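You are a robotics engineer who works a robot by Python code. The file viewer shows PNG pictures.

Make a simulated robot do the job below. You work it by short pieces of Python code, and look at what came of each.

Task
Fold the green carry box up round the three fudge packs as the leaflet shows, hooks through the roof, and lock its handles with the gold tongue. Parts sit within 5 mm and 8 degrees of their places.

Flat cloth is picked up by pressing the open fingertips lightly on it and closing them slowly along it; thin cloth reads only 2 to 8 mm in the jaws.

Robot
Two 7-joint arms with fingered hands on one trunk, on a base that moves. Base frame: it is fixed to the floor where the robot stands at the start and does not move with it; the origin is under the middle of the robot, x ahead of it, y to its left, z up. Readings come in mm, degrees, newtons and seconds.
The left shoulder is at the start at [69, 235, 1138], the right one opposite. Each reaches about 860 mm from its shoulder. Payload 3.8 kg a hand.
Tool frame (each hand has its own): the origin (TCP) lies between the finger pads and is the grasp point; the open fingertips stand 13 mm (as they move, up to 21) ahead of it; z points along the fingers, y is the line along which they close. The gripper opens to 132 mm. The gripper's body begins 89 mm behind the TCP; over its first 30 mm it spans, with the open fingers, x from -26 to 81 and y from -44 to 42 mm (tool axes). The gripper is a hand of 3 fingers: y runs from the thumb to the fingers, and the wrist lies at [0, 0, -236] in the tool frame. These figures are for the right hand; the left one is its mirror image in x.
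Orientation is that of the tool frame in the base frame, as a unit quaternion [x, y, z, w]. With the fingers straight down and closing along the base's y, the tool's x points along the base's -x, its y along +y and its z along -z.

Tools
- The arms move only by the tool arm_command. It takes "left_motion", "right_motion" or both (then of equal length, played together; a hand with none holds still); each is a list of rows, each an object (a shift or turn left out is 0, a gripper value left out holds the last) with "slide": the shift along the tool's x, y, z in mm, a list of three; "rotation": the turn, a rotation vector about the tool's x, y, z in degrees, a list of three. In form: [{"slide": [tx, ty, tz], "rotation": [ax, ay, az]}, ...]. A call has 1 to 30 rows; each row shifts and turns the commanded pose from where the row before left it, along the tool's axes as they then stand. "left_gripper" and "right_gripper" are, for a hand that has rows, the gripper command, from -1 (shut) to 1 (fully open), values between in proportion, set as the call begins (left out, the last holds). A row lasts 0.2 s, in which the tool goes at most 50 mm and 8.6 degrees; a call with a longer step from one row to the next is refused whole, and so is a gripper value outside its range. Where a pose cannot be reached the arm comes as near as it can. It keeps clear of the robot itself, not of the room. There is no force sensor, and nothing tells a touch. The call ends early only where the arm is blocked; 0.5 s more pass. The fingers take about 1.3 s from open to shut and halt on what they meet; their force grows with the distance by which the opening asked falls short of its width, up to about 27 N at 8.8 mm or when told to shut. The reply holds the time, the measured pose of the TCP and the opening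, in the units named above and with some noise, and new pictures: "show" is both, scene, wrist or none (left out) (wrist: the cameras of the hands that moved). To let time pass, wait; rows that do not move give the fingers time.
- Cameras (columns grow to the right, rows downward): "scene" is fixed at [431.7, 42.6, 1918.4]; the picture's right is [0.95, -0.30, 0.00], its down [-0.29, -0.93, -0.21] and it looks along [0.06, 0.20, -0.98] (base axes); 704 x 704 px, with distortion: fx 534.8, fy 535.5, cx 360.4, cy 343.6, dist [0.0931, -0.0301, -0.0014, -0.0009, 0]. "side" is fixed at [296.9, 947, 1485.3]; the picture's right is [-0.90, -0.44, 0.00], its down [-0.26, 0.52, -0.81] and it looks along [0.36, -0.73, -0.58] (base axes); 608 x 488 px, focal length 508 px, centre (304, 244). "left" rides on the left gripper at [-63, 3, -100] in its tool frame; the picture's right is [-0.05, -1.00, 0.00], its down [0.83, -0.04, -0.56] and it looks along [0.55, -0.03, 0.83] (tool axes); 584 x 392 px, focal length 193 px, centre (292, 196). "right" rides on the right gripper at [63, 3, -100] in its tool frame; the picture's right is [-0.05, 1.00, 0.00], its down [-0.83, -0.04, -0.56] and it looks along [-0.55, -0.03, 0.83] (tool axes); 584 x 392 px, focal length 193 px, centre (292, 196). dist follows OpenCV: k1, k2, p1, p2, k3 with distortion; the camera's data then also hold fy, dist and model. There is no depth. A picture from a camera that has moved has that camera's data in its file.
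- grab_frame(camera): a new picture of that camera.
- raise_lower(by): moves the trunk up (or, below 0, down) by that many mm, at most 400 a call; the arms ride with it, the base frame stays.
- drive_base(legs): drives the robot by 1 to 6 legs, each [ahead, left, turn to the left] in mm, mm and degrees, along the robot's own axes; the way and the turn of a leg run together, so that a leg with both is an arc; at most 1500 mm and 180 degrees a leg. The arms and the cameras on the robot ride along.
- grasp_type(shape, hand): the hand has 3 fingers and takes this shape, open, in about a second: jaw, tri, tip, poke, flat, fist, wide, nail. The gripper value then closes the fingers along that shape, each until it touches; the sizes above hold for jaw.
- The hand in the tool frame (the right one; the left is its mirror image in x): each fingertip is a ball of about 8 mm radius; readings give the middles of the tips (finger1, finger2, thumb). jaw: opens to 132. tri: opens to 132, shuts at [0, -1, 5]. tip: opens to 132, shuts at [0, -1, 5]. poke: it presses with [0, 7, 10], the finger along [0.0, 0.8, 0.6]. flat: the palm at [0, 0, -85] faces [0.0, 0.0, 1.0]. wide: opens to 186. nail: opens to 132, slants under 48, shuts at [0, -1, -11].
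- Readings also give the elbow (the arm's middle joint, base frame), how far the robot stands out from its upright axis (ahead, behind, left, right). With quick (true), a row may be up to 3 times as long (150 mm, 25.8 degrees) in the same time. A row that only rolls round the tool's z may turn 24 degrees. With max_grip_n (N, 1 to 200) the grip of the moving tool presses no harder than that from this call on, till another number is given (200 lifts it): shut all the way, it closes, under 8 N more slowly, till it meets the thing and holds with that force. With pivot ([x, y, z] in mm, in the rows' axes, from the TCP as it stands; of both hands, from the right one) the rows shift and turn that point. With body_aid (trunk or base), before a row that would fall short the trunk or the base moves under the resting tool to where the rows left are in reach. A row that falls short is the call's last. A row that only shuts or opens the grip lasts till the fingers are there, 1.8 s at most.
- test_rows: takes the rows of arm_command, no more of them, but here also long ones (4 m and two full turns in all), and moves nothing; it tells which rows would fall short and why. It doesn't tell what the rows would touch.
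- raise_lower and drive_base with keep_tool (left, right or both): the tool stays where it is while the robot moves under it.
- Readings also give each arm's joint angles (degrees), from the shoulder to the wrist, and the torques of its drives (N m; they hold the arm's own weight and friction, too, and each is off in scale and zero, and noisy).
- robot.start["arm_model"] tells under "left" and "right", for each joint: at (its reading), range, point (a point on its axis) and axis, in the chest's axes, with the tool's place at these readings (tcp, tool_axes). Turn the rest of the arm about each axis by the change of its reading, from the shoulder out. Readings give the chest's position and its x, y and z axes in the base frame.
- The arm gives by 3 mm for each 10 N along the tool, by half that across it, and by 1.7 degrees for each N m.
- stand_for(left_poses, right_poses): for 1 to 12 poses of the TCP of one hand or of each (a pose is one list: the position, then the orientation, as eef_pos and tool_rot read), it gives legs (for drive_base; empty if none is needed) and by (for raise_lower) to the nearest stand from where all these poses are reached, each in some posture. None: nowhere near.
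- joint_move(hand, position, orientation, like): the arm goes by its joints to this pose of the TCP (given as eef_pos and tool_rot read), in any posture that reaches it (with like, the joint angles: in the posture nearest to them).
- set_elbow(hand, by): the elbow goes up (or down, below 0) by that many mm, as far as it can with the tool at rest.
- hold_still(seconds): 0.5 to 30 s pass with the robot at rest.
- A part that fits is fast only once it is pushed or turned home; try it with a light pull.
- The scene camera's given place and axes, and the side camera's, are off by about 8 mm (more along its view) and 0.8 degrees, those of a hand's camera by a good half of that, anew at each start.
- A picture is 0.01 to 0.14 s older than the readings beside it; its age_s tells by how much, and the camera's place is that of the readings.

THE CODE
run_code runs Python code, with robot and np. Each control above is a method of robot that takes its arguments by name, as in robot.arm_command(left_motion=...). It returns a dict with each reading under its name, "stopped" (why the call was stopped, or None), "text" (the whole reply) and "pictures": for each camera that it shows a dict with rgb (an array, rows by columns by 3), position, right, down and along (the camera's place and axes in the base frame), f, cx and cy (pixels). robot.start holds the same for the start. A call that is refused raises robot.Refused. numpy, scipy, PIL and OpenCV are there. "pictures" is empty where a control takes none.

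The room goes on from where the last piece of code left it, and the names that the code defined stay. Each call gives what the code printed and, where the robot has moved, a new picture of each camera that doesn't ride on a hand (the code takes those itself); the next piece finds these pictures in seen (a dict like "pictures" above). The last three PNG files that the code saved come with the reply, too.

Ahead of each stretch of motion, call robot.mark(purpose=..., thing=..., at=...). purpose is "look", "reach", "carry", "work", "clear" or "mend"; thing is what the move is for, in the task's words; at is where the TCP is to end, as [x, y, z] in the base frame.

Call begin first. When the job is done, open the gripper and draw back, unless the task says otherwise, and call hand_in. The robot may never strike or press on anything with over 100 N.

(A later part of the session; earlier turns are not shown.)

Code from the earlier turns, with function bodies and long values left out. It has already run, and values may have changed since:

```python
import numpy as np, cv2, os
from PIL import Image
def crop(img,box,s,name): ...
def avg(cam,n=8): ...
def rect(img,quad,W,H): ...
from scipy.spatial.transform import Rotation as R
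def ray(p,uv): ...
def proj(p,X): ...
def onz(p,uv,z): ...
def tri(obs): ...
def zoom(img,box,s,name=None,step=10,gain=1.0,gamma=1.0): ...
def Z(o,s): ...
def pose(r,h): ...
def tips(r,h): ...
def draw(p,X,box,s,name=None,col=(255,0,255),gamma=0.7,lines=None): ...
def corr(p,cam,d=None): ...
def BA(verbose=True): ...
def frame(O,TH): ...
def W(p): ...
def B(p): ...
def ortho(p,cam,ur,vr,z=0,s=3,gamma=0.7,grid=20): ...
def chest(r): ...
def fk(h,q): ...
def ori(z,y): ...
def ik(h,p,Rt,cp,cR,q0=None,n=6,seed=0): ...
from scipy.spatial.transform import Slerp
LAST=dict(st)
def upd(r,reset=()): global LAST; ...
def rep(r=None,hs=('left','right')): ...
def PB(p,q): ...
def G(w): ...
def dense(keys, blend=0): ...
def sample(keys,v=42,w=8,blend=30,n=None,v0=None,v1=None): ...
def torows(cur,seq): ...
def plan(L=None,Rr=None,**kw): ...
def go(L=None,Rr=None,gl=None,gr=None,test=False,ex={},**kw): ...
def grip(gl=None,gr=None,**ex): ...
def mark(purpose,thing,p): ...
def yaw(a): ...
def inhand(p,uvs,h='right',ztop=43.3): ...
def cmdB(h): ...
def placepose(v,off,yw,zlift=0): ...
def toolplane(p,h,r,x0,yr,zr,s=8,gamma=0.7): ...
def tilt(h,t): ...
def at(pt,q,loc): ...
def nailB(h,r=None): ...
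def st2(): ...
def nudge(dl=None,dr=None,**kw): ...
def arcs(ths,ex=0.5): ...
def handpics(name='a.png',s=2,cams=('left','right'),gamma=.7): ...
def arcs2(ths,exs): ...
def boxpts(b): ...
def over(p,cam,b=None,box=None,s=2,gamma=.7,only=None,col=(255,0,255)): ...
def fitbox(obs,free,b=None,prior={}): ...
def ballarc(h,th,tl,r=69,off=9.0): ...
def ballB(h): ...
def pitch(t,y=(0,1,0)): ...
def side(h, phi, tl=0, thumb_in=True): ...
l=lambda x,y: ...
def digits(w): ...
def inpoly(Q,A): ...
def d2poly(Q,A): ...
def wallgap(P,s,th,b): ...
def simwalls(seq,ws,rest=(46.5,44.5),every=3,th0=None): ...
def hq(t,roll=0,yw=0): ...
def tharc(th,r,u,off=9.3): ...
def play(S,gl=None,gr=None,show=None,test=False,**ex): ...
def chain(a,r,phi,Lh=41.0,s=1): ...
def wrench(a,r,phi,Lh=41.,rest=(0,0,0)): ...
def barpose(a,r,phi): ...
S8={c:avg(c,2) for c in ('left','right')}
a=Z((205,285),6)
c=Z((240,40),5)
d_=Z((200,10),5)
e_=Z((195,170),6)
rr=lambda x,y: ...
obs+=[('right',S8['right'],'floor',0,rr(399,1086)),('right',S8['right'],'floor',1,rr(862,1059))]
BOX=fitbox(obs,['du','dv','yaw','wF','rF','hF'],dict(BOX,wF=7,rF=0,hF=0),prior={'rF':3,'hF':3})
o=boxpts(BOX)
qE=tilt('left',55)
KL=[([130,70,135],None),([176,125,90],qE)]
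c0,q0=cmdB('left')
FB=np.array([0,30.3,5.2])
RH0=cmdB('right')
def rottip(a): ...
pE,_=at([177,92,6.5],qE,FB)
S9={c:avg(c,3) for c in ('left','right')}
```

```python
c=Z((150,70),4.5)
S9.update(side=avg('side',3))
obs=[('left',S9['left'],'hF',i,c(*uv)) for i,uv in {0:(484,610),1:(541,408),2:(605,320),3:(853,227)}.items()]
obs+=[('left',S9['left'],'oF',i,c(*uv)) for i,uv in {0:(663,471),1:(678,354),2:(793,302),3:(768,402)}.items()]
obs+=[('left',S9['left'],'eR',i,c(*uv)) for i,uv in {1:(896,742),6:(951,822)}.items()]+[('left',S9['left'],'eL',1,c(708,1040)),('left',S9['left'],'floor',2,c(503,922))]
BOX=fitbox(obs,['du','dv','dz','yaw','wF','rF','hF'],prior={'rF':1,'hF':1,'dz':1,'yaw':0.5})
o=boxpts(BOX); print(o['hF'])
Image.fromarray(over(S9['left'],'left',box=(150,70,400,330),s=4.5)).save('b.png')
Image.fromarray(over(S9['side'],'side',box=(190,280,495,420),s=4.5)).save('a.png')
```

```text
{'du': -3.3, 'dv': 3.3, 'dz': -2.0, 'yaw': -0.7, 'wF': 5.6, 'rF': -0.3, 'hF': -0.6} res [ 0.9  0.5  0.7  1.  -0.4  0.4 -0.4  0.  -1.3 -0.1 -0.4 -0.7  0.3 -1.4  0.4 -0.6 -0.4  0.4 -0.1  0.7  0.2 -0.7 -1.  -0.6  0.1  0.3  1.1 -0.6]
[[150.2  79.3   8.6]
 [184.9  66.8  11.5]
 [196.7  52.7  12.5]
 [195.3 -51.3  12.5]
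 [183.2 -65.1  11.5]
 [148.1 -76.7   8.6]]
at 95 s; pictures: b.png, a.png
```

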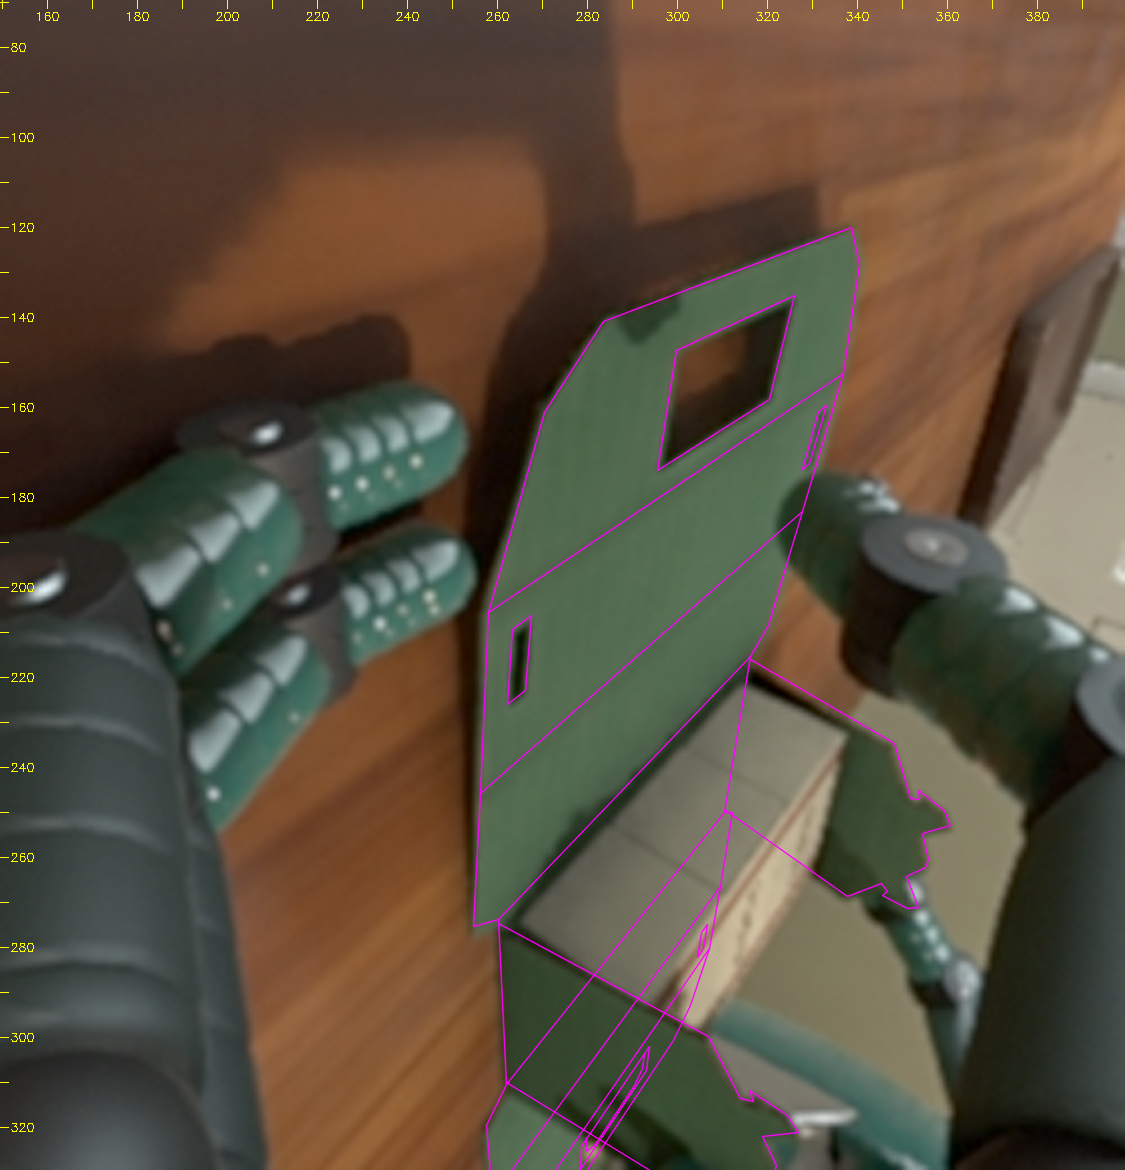

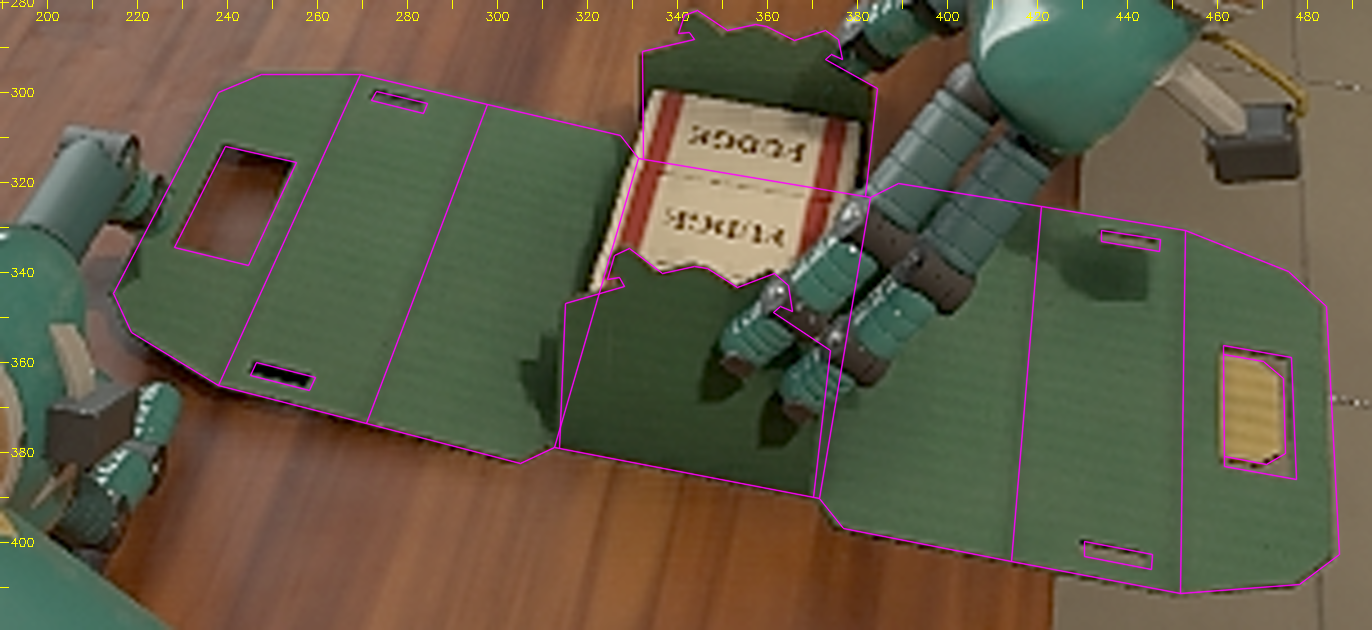

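```python
go([at([195.5,82,2.8],qE,FB),at([195.5,68,2.6],qE,FB),at([194,53,2.8],qE,FB)],None,v=6,blend=6)
print(LAST['left_fingertips'],B(tips(LAST,'left')),LAST['left_joint torques'])
S9={c:avg(c,3) for c in ('left','side')}
Image.fromarray(over(S9['left'],'left',box=(150,70,400,330),s=4.5)).save('b.png')
Image.fromarray(over(S9['side'],'side',box=(190,280,495,420),s=4.5)).save('a.png')
```

```text
t 97.0 stopped None
left: B[192.6  38.8  35.2] z[-0.0, -0.81, -0.58] y[0.0, 0.58, -0.81] w 45.1 J [ 86.2  44.2 -48.3  53.7 -58.9  73.5 -72.5] err [-1.4 -1.1  4.6] 0.5
[[-12.8, 32.3, 6.2], [12.0, 30.2, 5.1], [0.2, -32.2, 3.7]] [[205.4  52.5   5.3]
 [180.6  52.2   7.7]
 [192.3  17.1  59.3]] [15.54, 4.08, 2.98, 2.02, 0.01, -0.04, 0.09]
at 97 s; pictures: scene, side, b.png, a.png
```

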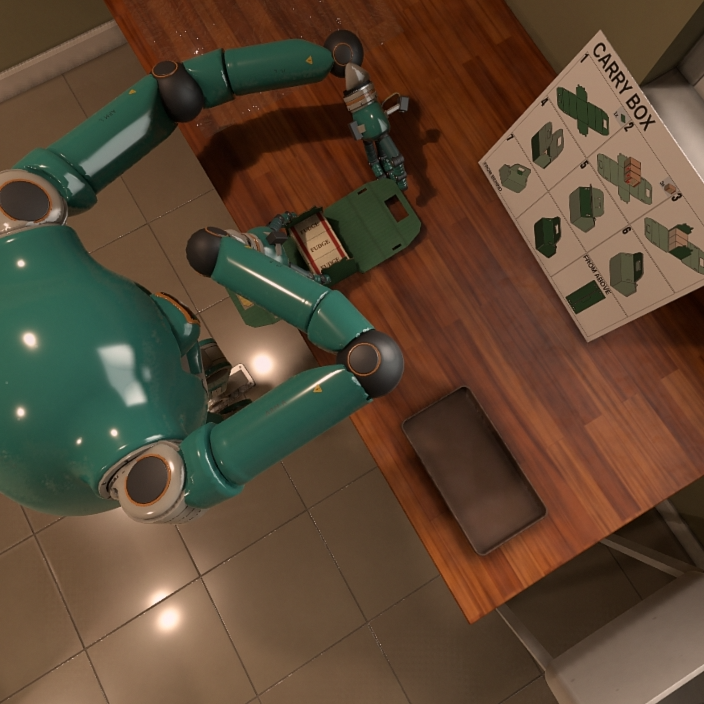

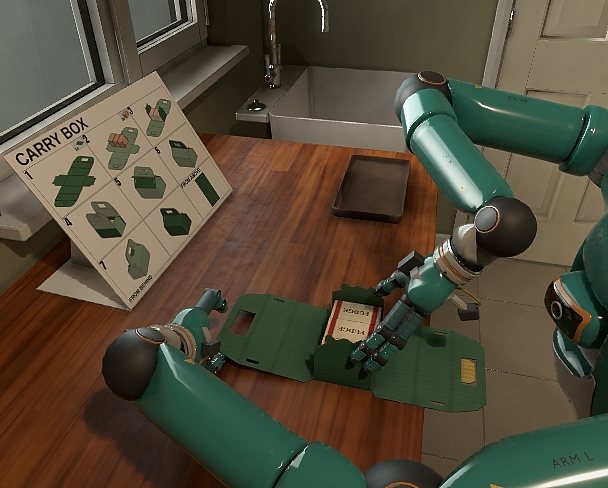

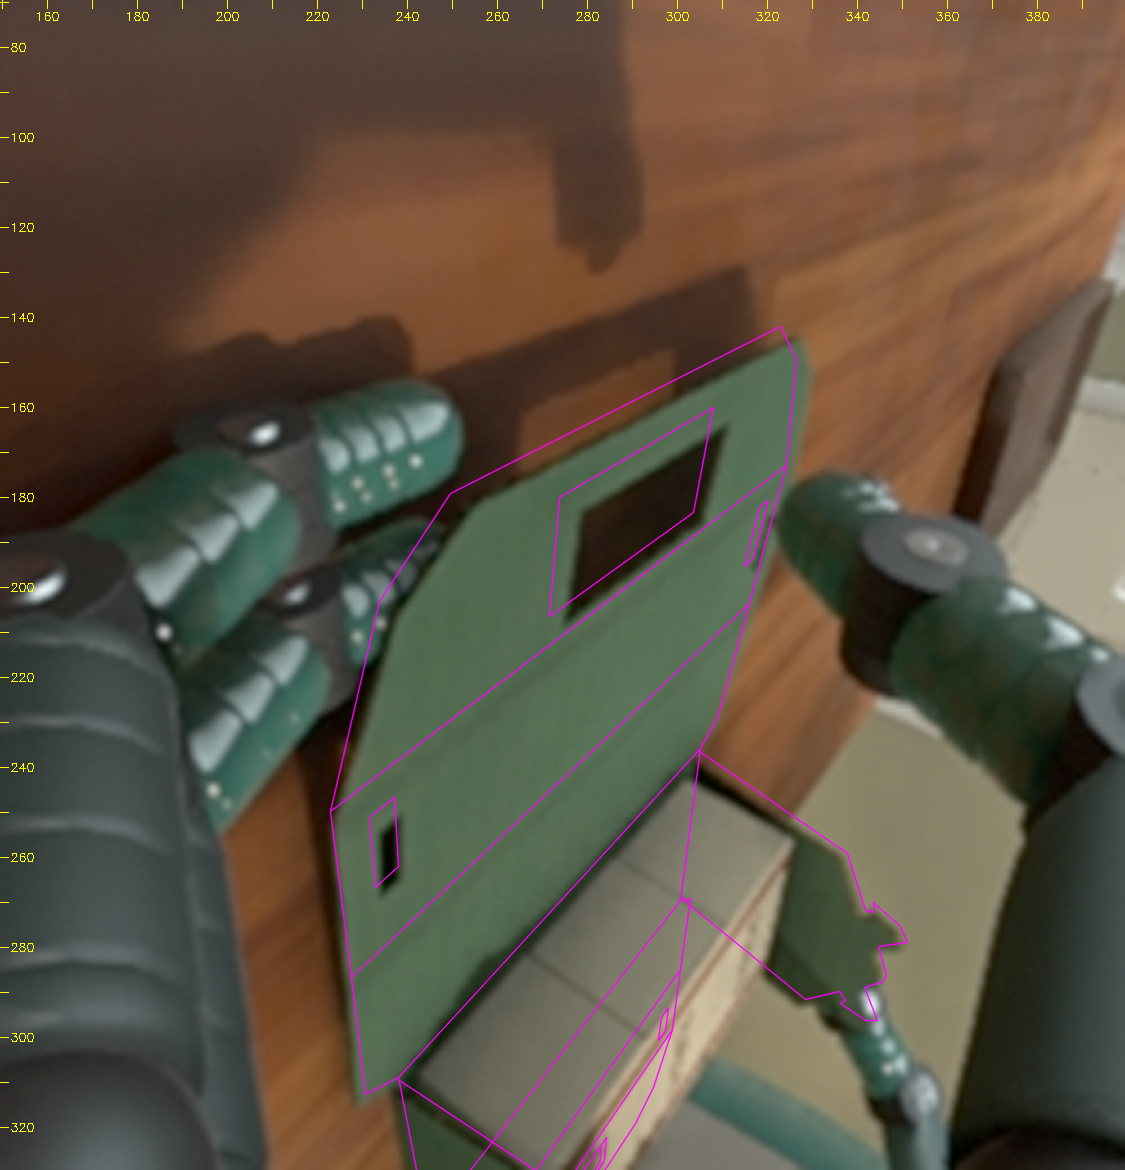

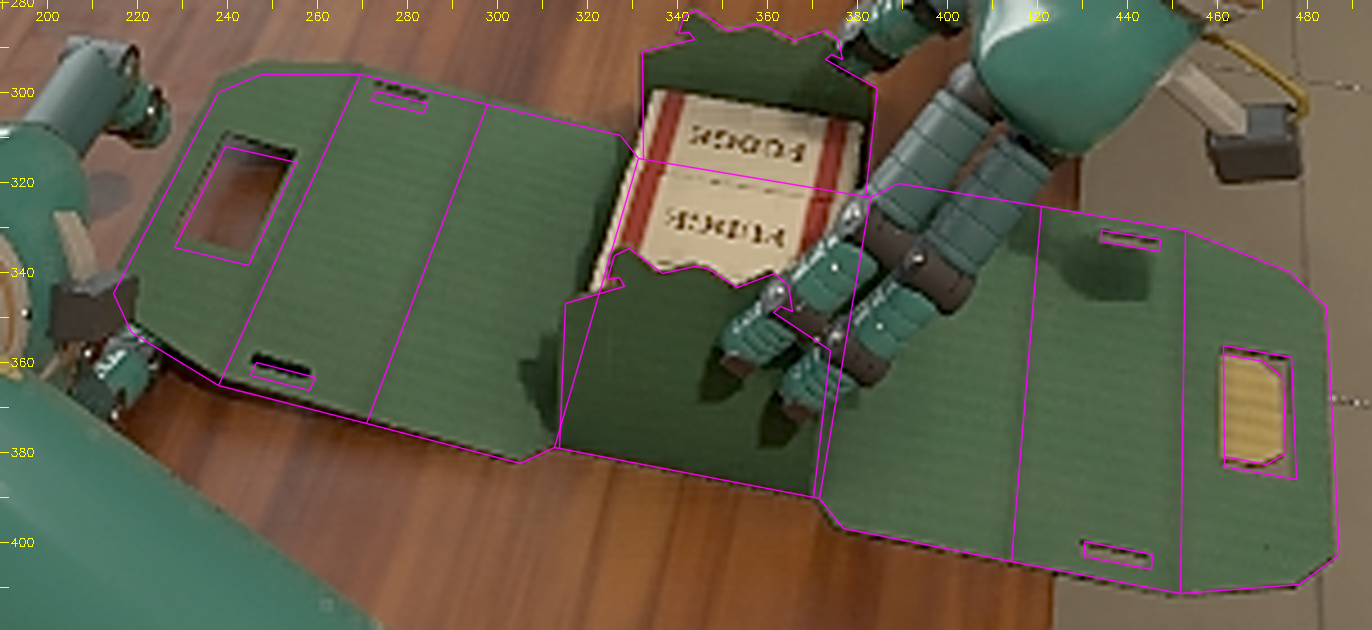

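```python
def bx(p,b=None):
    b=b or BOX; return R.from_euler('z',b['yaw'],degrees=True).apply(np.array(p,float))+[b['du'],b['dv'],b['dz']]
def sidepose(h,a,r,phi,rm=25,vm=47,dive=0,tl=25,loc=(0,0,4.5),out=0.,flip=False,b=None):
    b=b or BOX; s=1 if h=='left' else -1
    P=chain(a,r,phi,rm)[3]; f=np.radians(phi); d=np.array([s*np.cos(f),0,np.sin(f)]); n=np.array([s*np.sin(f),0,-np.cos(f)]); e=np.array([0,s,0.])
    dl=np.radians(dive); t=np.radians(tl)
    inpl=-e*np.cos(t)-d*np.sin(t)
    z=inpl*np.cos(dl)+n*np.sin(dl); y=n*np.cos(dl)-inpl*np.sin(dl)
    q=R.from_euler('z',b['yaw'],degrees=True)*ori(z,-y if flip else y)
    return at(bx(np.array([s*P[0],s*vm,P[1]])+out*n,b),q,np.array(loc,float))
BOX.update(dz=-2.5)
KL=[sidepose('left',11,2,14,36,48,32,0,FB,8.75),sidepose('left',15,4,20.5,28,48,27,3,FB,8.75),sidepose('left',21,7,30.5,25,47,17,10,FB,8.75),sidepose('left',28,11,43,25,47,7,18,FB,8.75),sidepose('left',40,17,62,25,47,0,25)]
for k in KL: print(k[0])
mark('work','far side wall of the carry box',KL[-1][0])
go(KL,None,test=True,v=14,w=6,blend=10,v0=5)
go(KL,[RH0],v=14,w=6,blend=10,v0=5)
print(LAST['left_fingertips'],B(tips(LAST,'left')))
S9={c:avg(c,3) for c in ('left','side','right')}
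b=dict(BOX,wF=33,rF=13,hF=5)
Image.fromarray(np.vstack([over(S9[c],c,b,s=2.2) for c in ('left','right')])).save('b.png')
Image.fromarray(over(S9['side'],'side',b,box=(190,240,495,420),s=4.5)).save('a.png')
```

```text
[177.9  37.3  48.1]
[163.9  40.   58.3]
[150.3  44.5  73.7]
[135.7  49.9  90.7]
[126.1  52.7 101.9]
13 rows; every row is in reach
left fingertips at the last pose, as now bent (base frame): [[623.0, 509.0, 1000.0], [611.0, 517.0, 981.0], [563.0, 503.0, 1021.0]]
t 100.1 stopped None
left: B[125.5  52.  103.1] z[-0.21, -0.9, -0.37] y[0.88, -0.01, -0.47] w 45.7 J [  78.6   45.3  -31.1   61.5  -53.8   87.6 -134. ] err [-0.6 -0.7  1.1] 0.2
right: B[-29.1  -0.1  59.5] z[0.57, -0.0, -0.82] y[0.0, 1.0, -0.0] w 124.0 J [116.8  32.8 -79.2 124.   64.8 -97.4  25.6] err [0.4 0.4 2.5] 0.1
[[-12.0, 31.3, 5.1], [12.5, 31.6, 6.5], [0.2, -32.2, 3.7]] [[157.1  41.9  96.2]
 [146.9  51.   75.9]
 [ 96.1  49.2 116.6]]
at 100 s; pictures: scene, side, b.png, a.png
```

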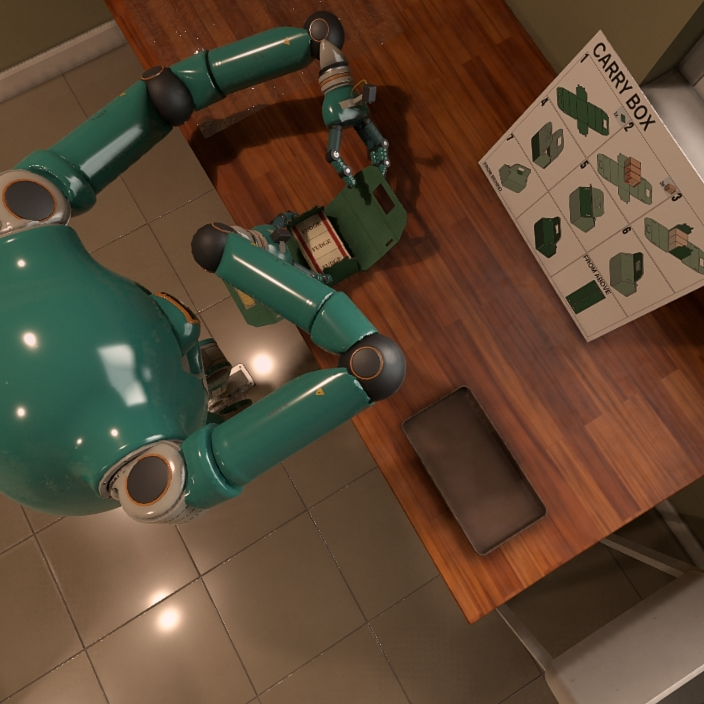

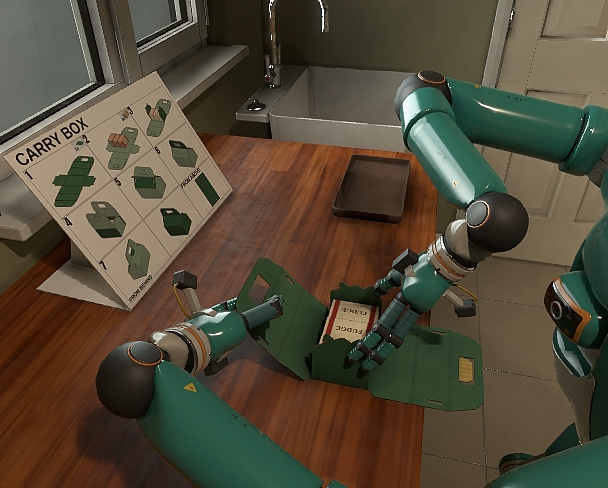

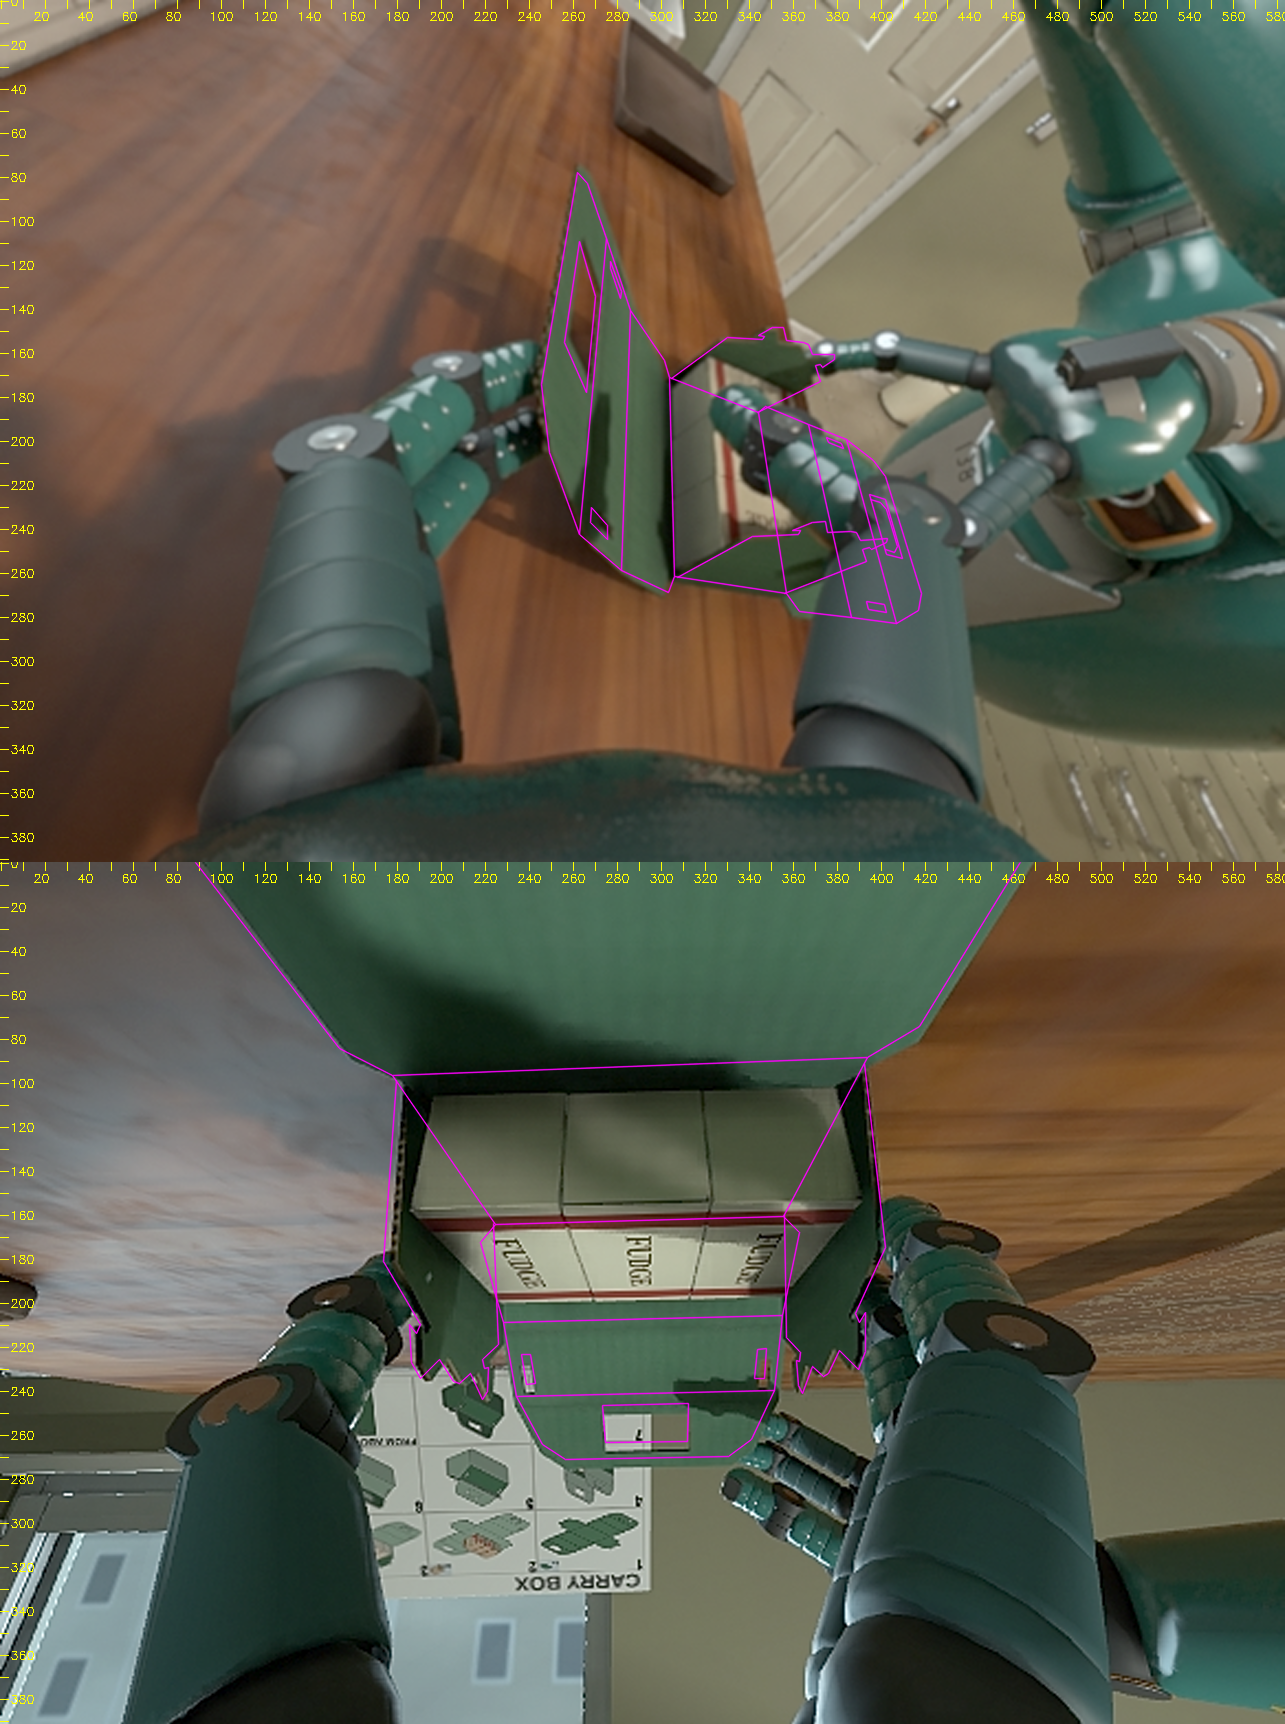

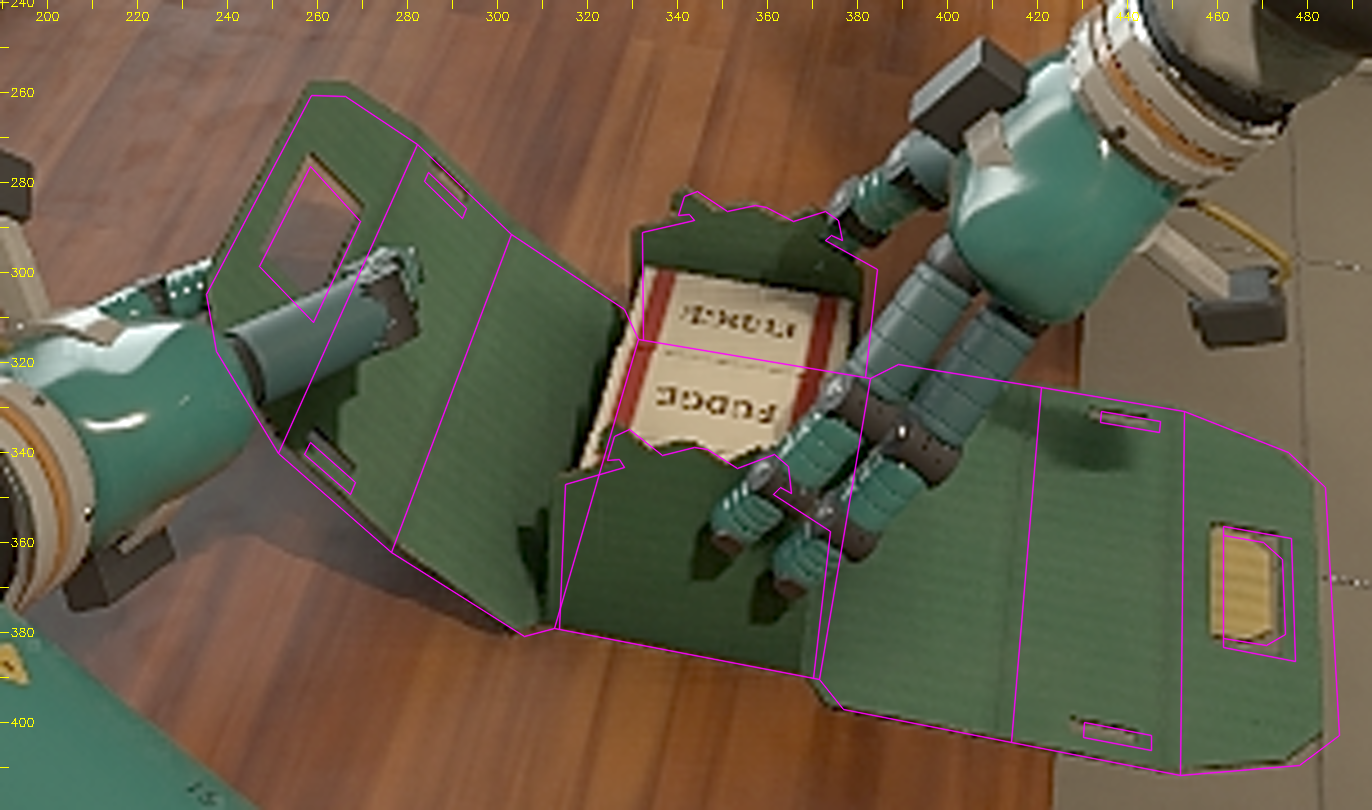

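```python
grip(gl=0,max_grip_n=20)
print(LAST['left_fingertips'],B(tips(LAST,'left')))
S9={c:avg(c,3) for c in ('left','side','right')}
b=dict(BOX,du=0,wF=40,rF=17,hF=5)
Image.fromarray(np.vstack([over(S9[c],c,b,s=2.2) for c in ('left','right')])).save('b.png')
Image.fromarray(over(S9['side'],'side',b,box=(190,240,495,420),s=4.5)).save('a.png')
```

```text
t 102.8 stopped None
left: B[125.9  52.3 103.3] z[-0.21, -0.9, -0.37] y[0.88, -0.01, -0.47] w 9.7 J [  78.7   45.3  -31.1   61.5  -53.8   87.6 -134. ] err [-0.2 -0.3  1.3] 0.2
[[-11.8, 19.9, 3.7], [12.1, 16.0, 4.4], [1.1, 4.1, -1.1]] [[147.6  43.7 102.1]
 [134.1  53.3  84.5]
 [129.3  53.7 100.9]]
at 103 s; pictures: scene, side, b.png, a.png
```

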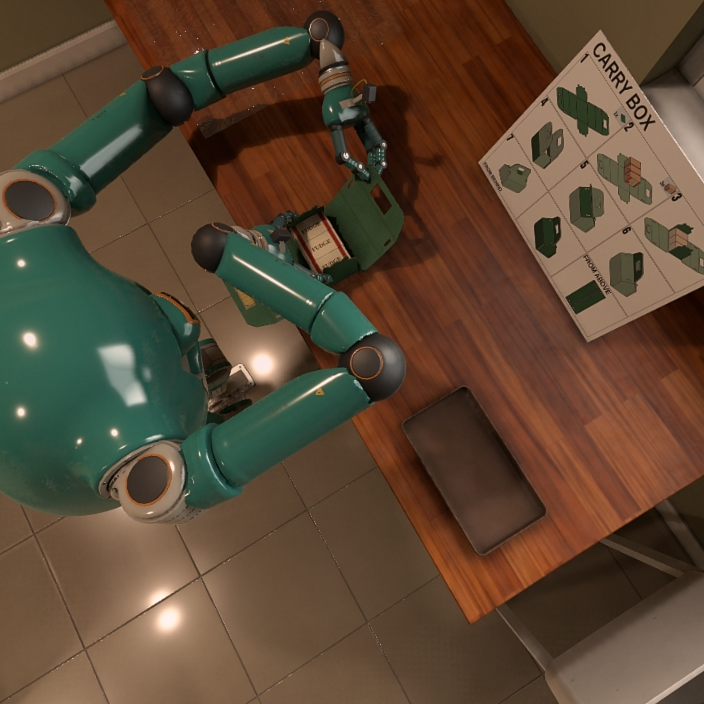

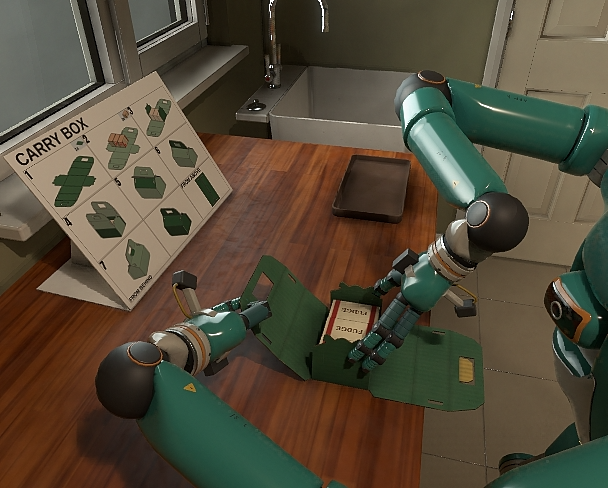

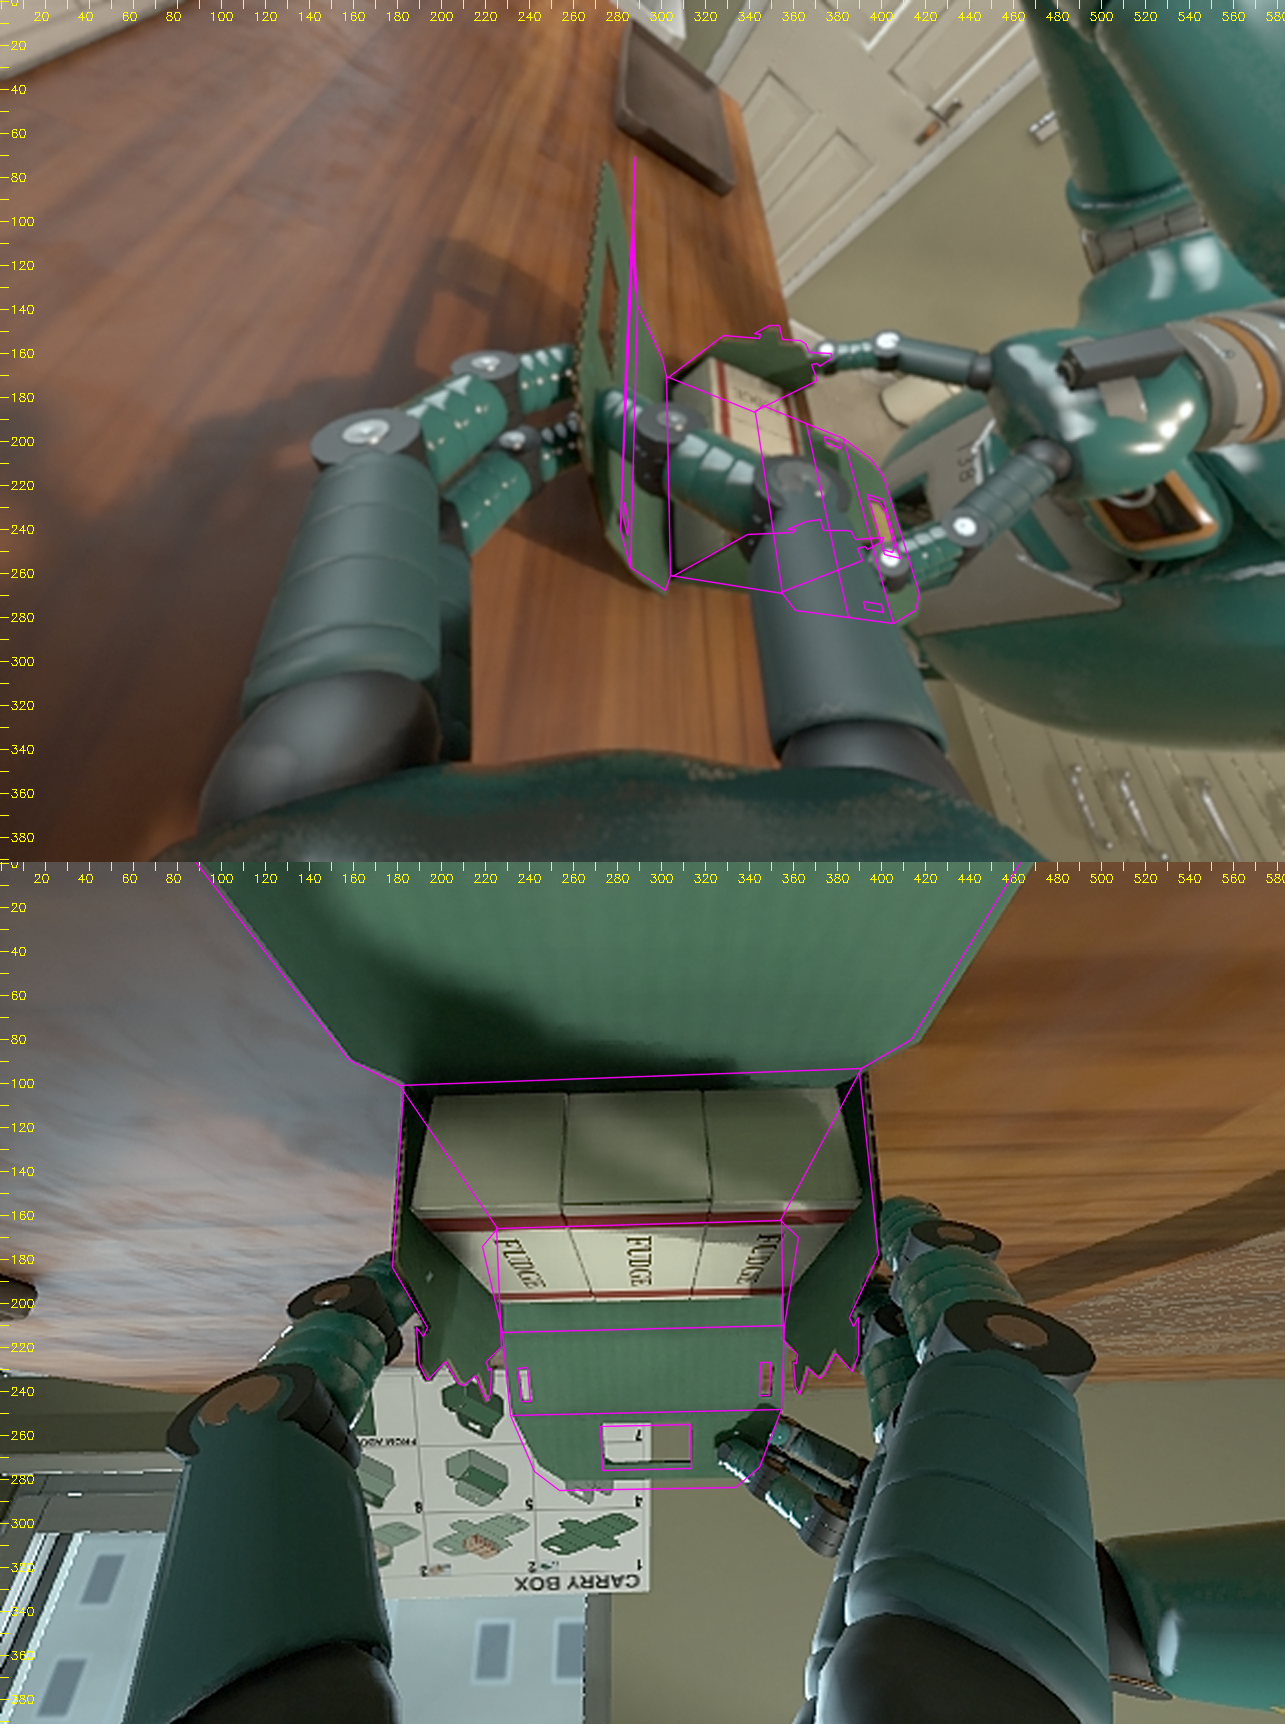

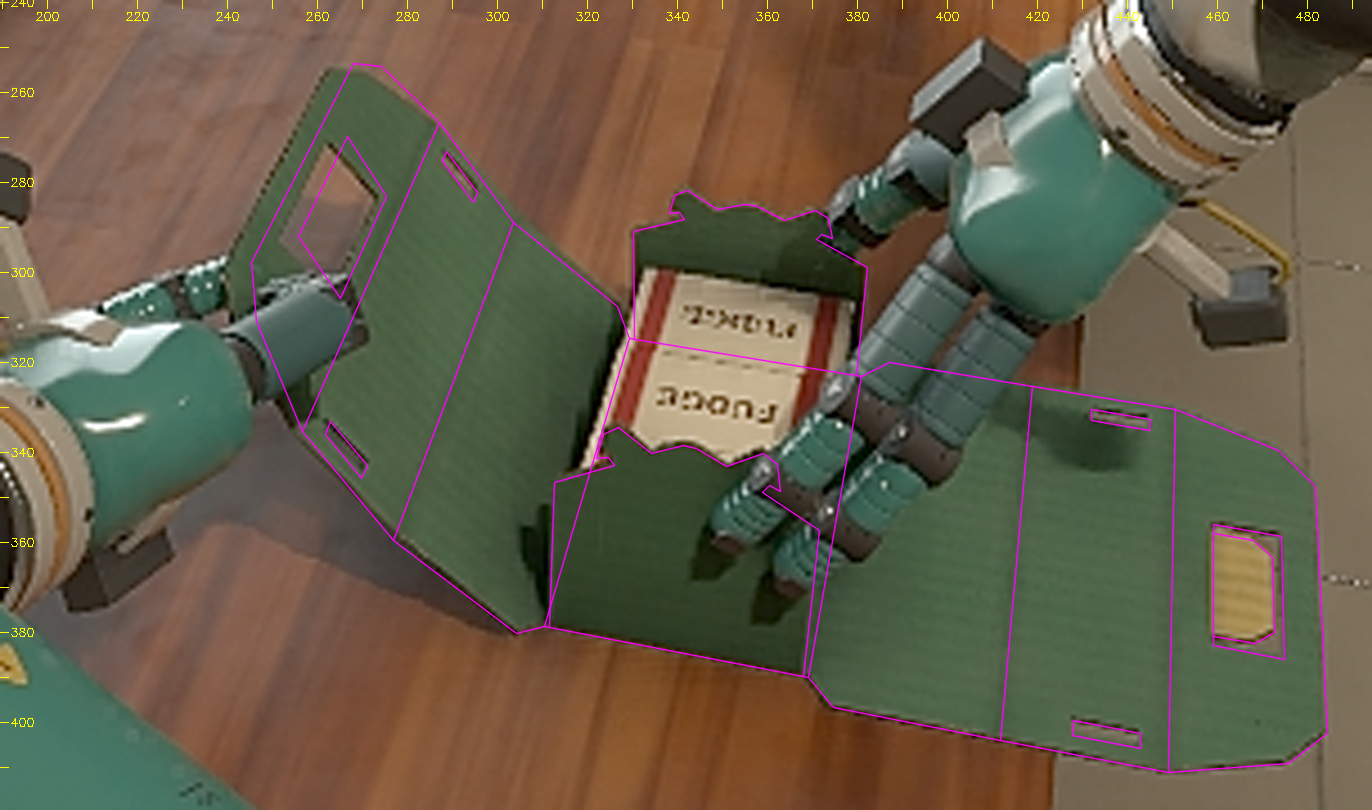

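```python
zoom(S9['side']['rgb'],(230,245,400,400),7,'a.png',gamma=.6)
zoom(S9['right']['rgb'],(170,180,410,300),6,'b.png',gamma=.6)
zoom(S9['left']['rgb'],(230,60,400,280),6,'c.png',gamma=.6)
```

```text
at 103 s; pictures: a.png, b.png, c.png
```

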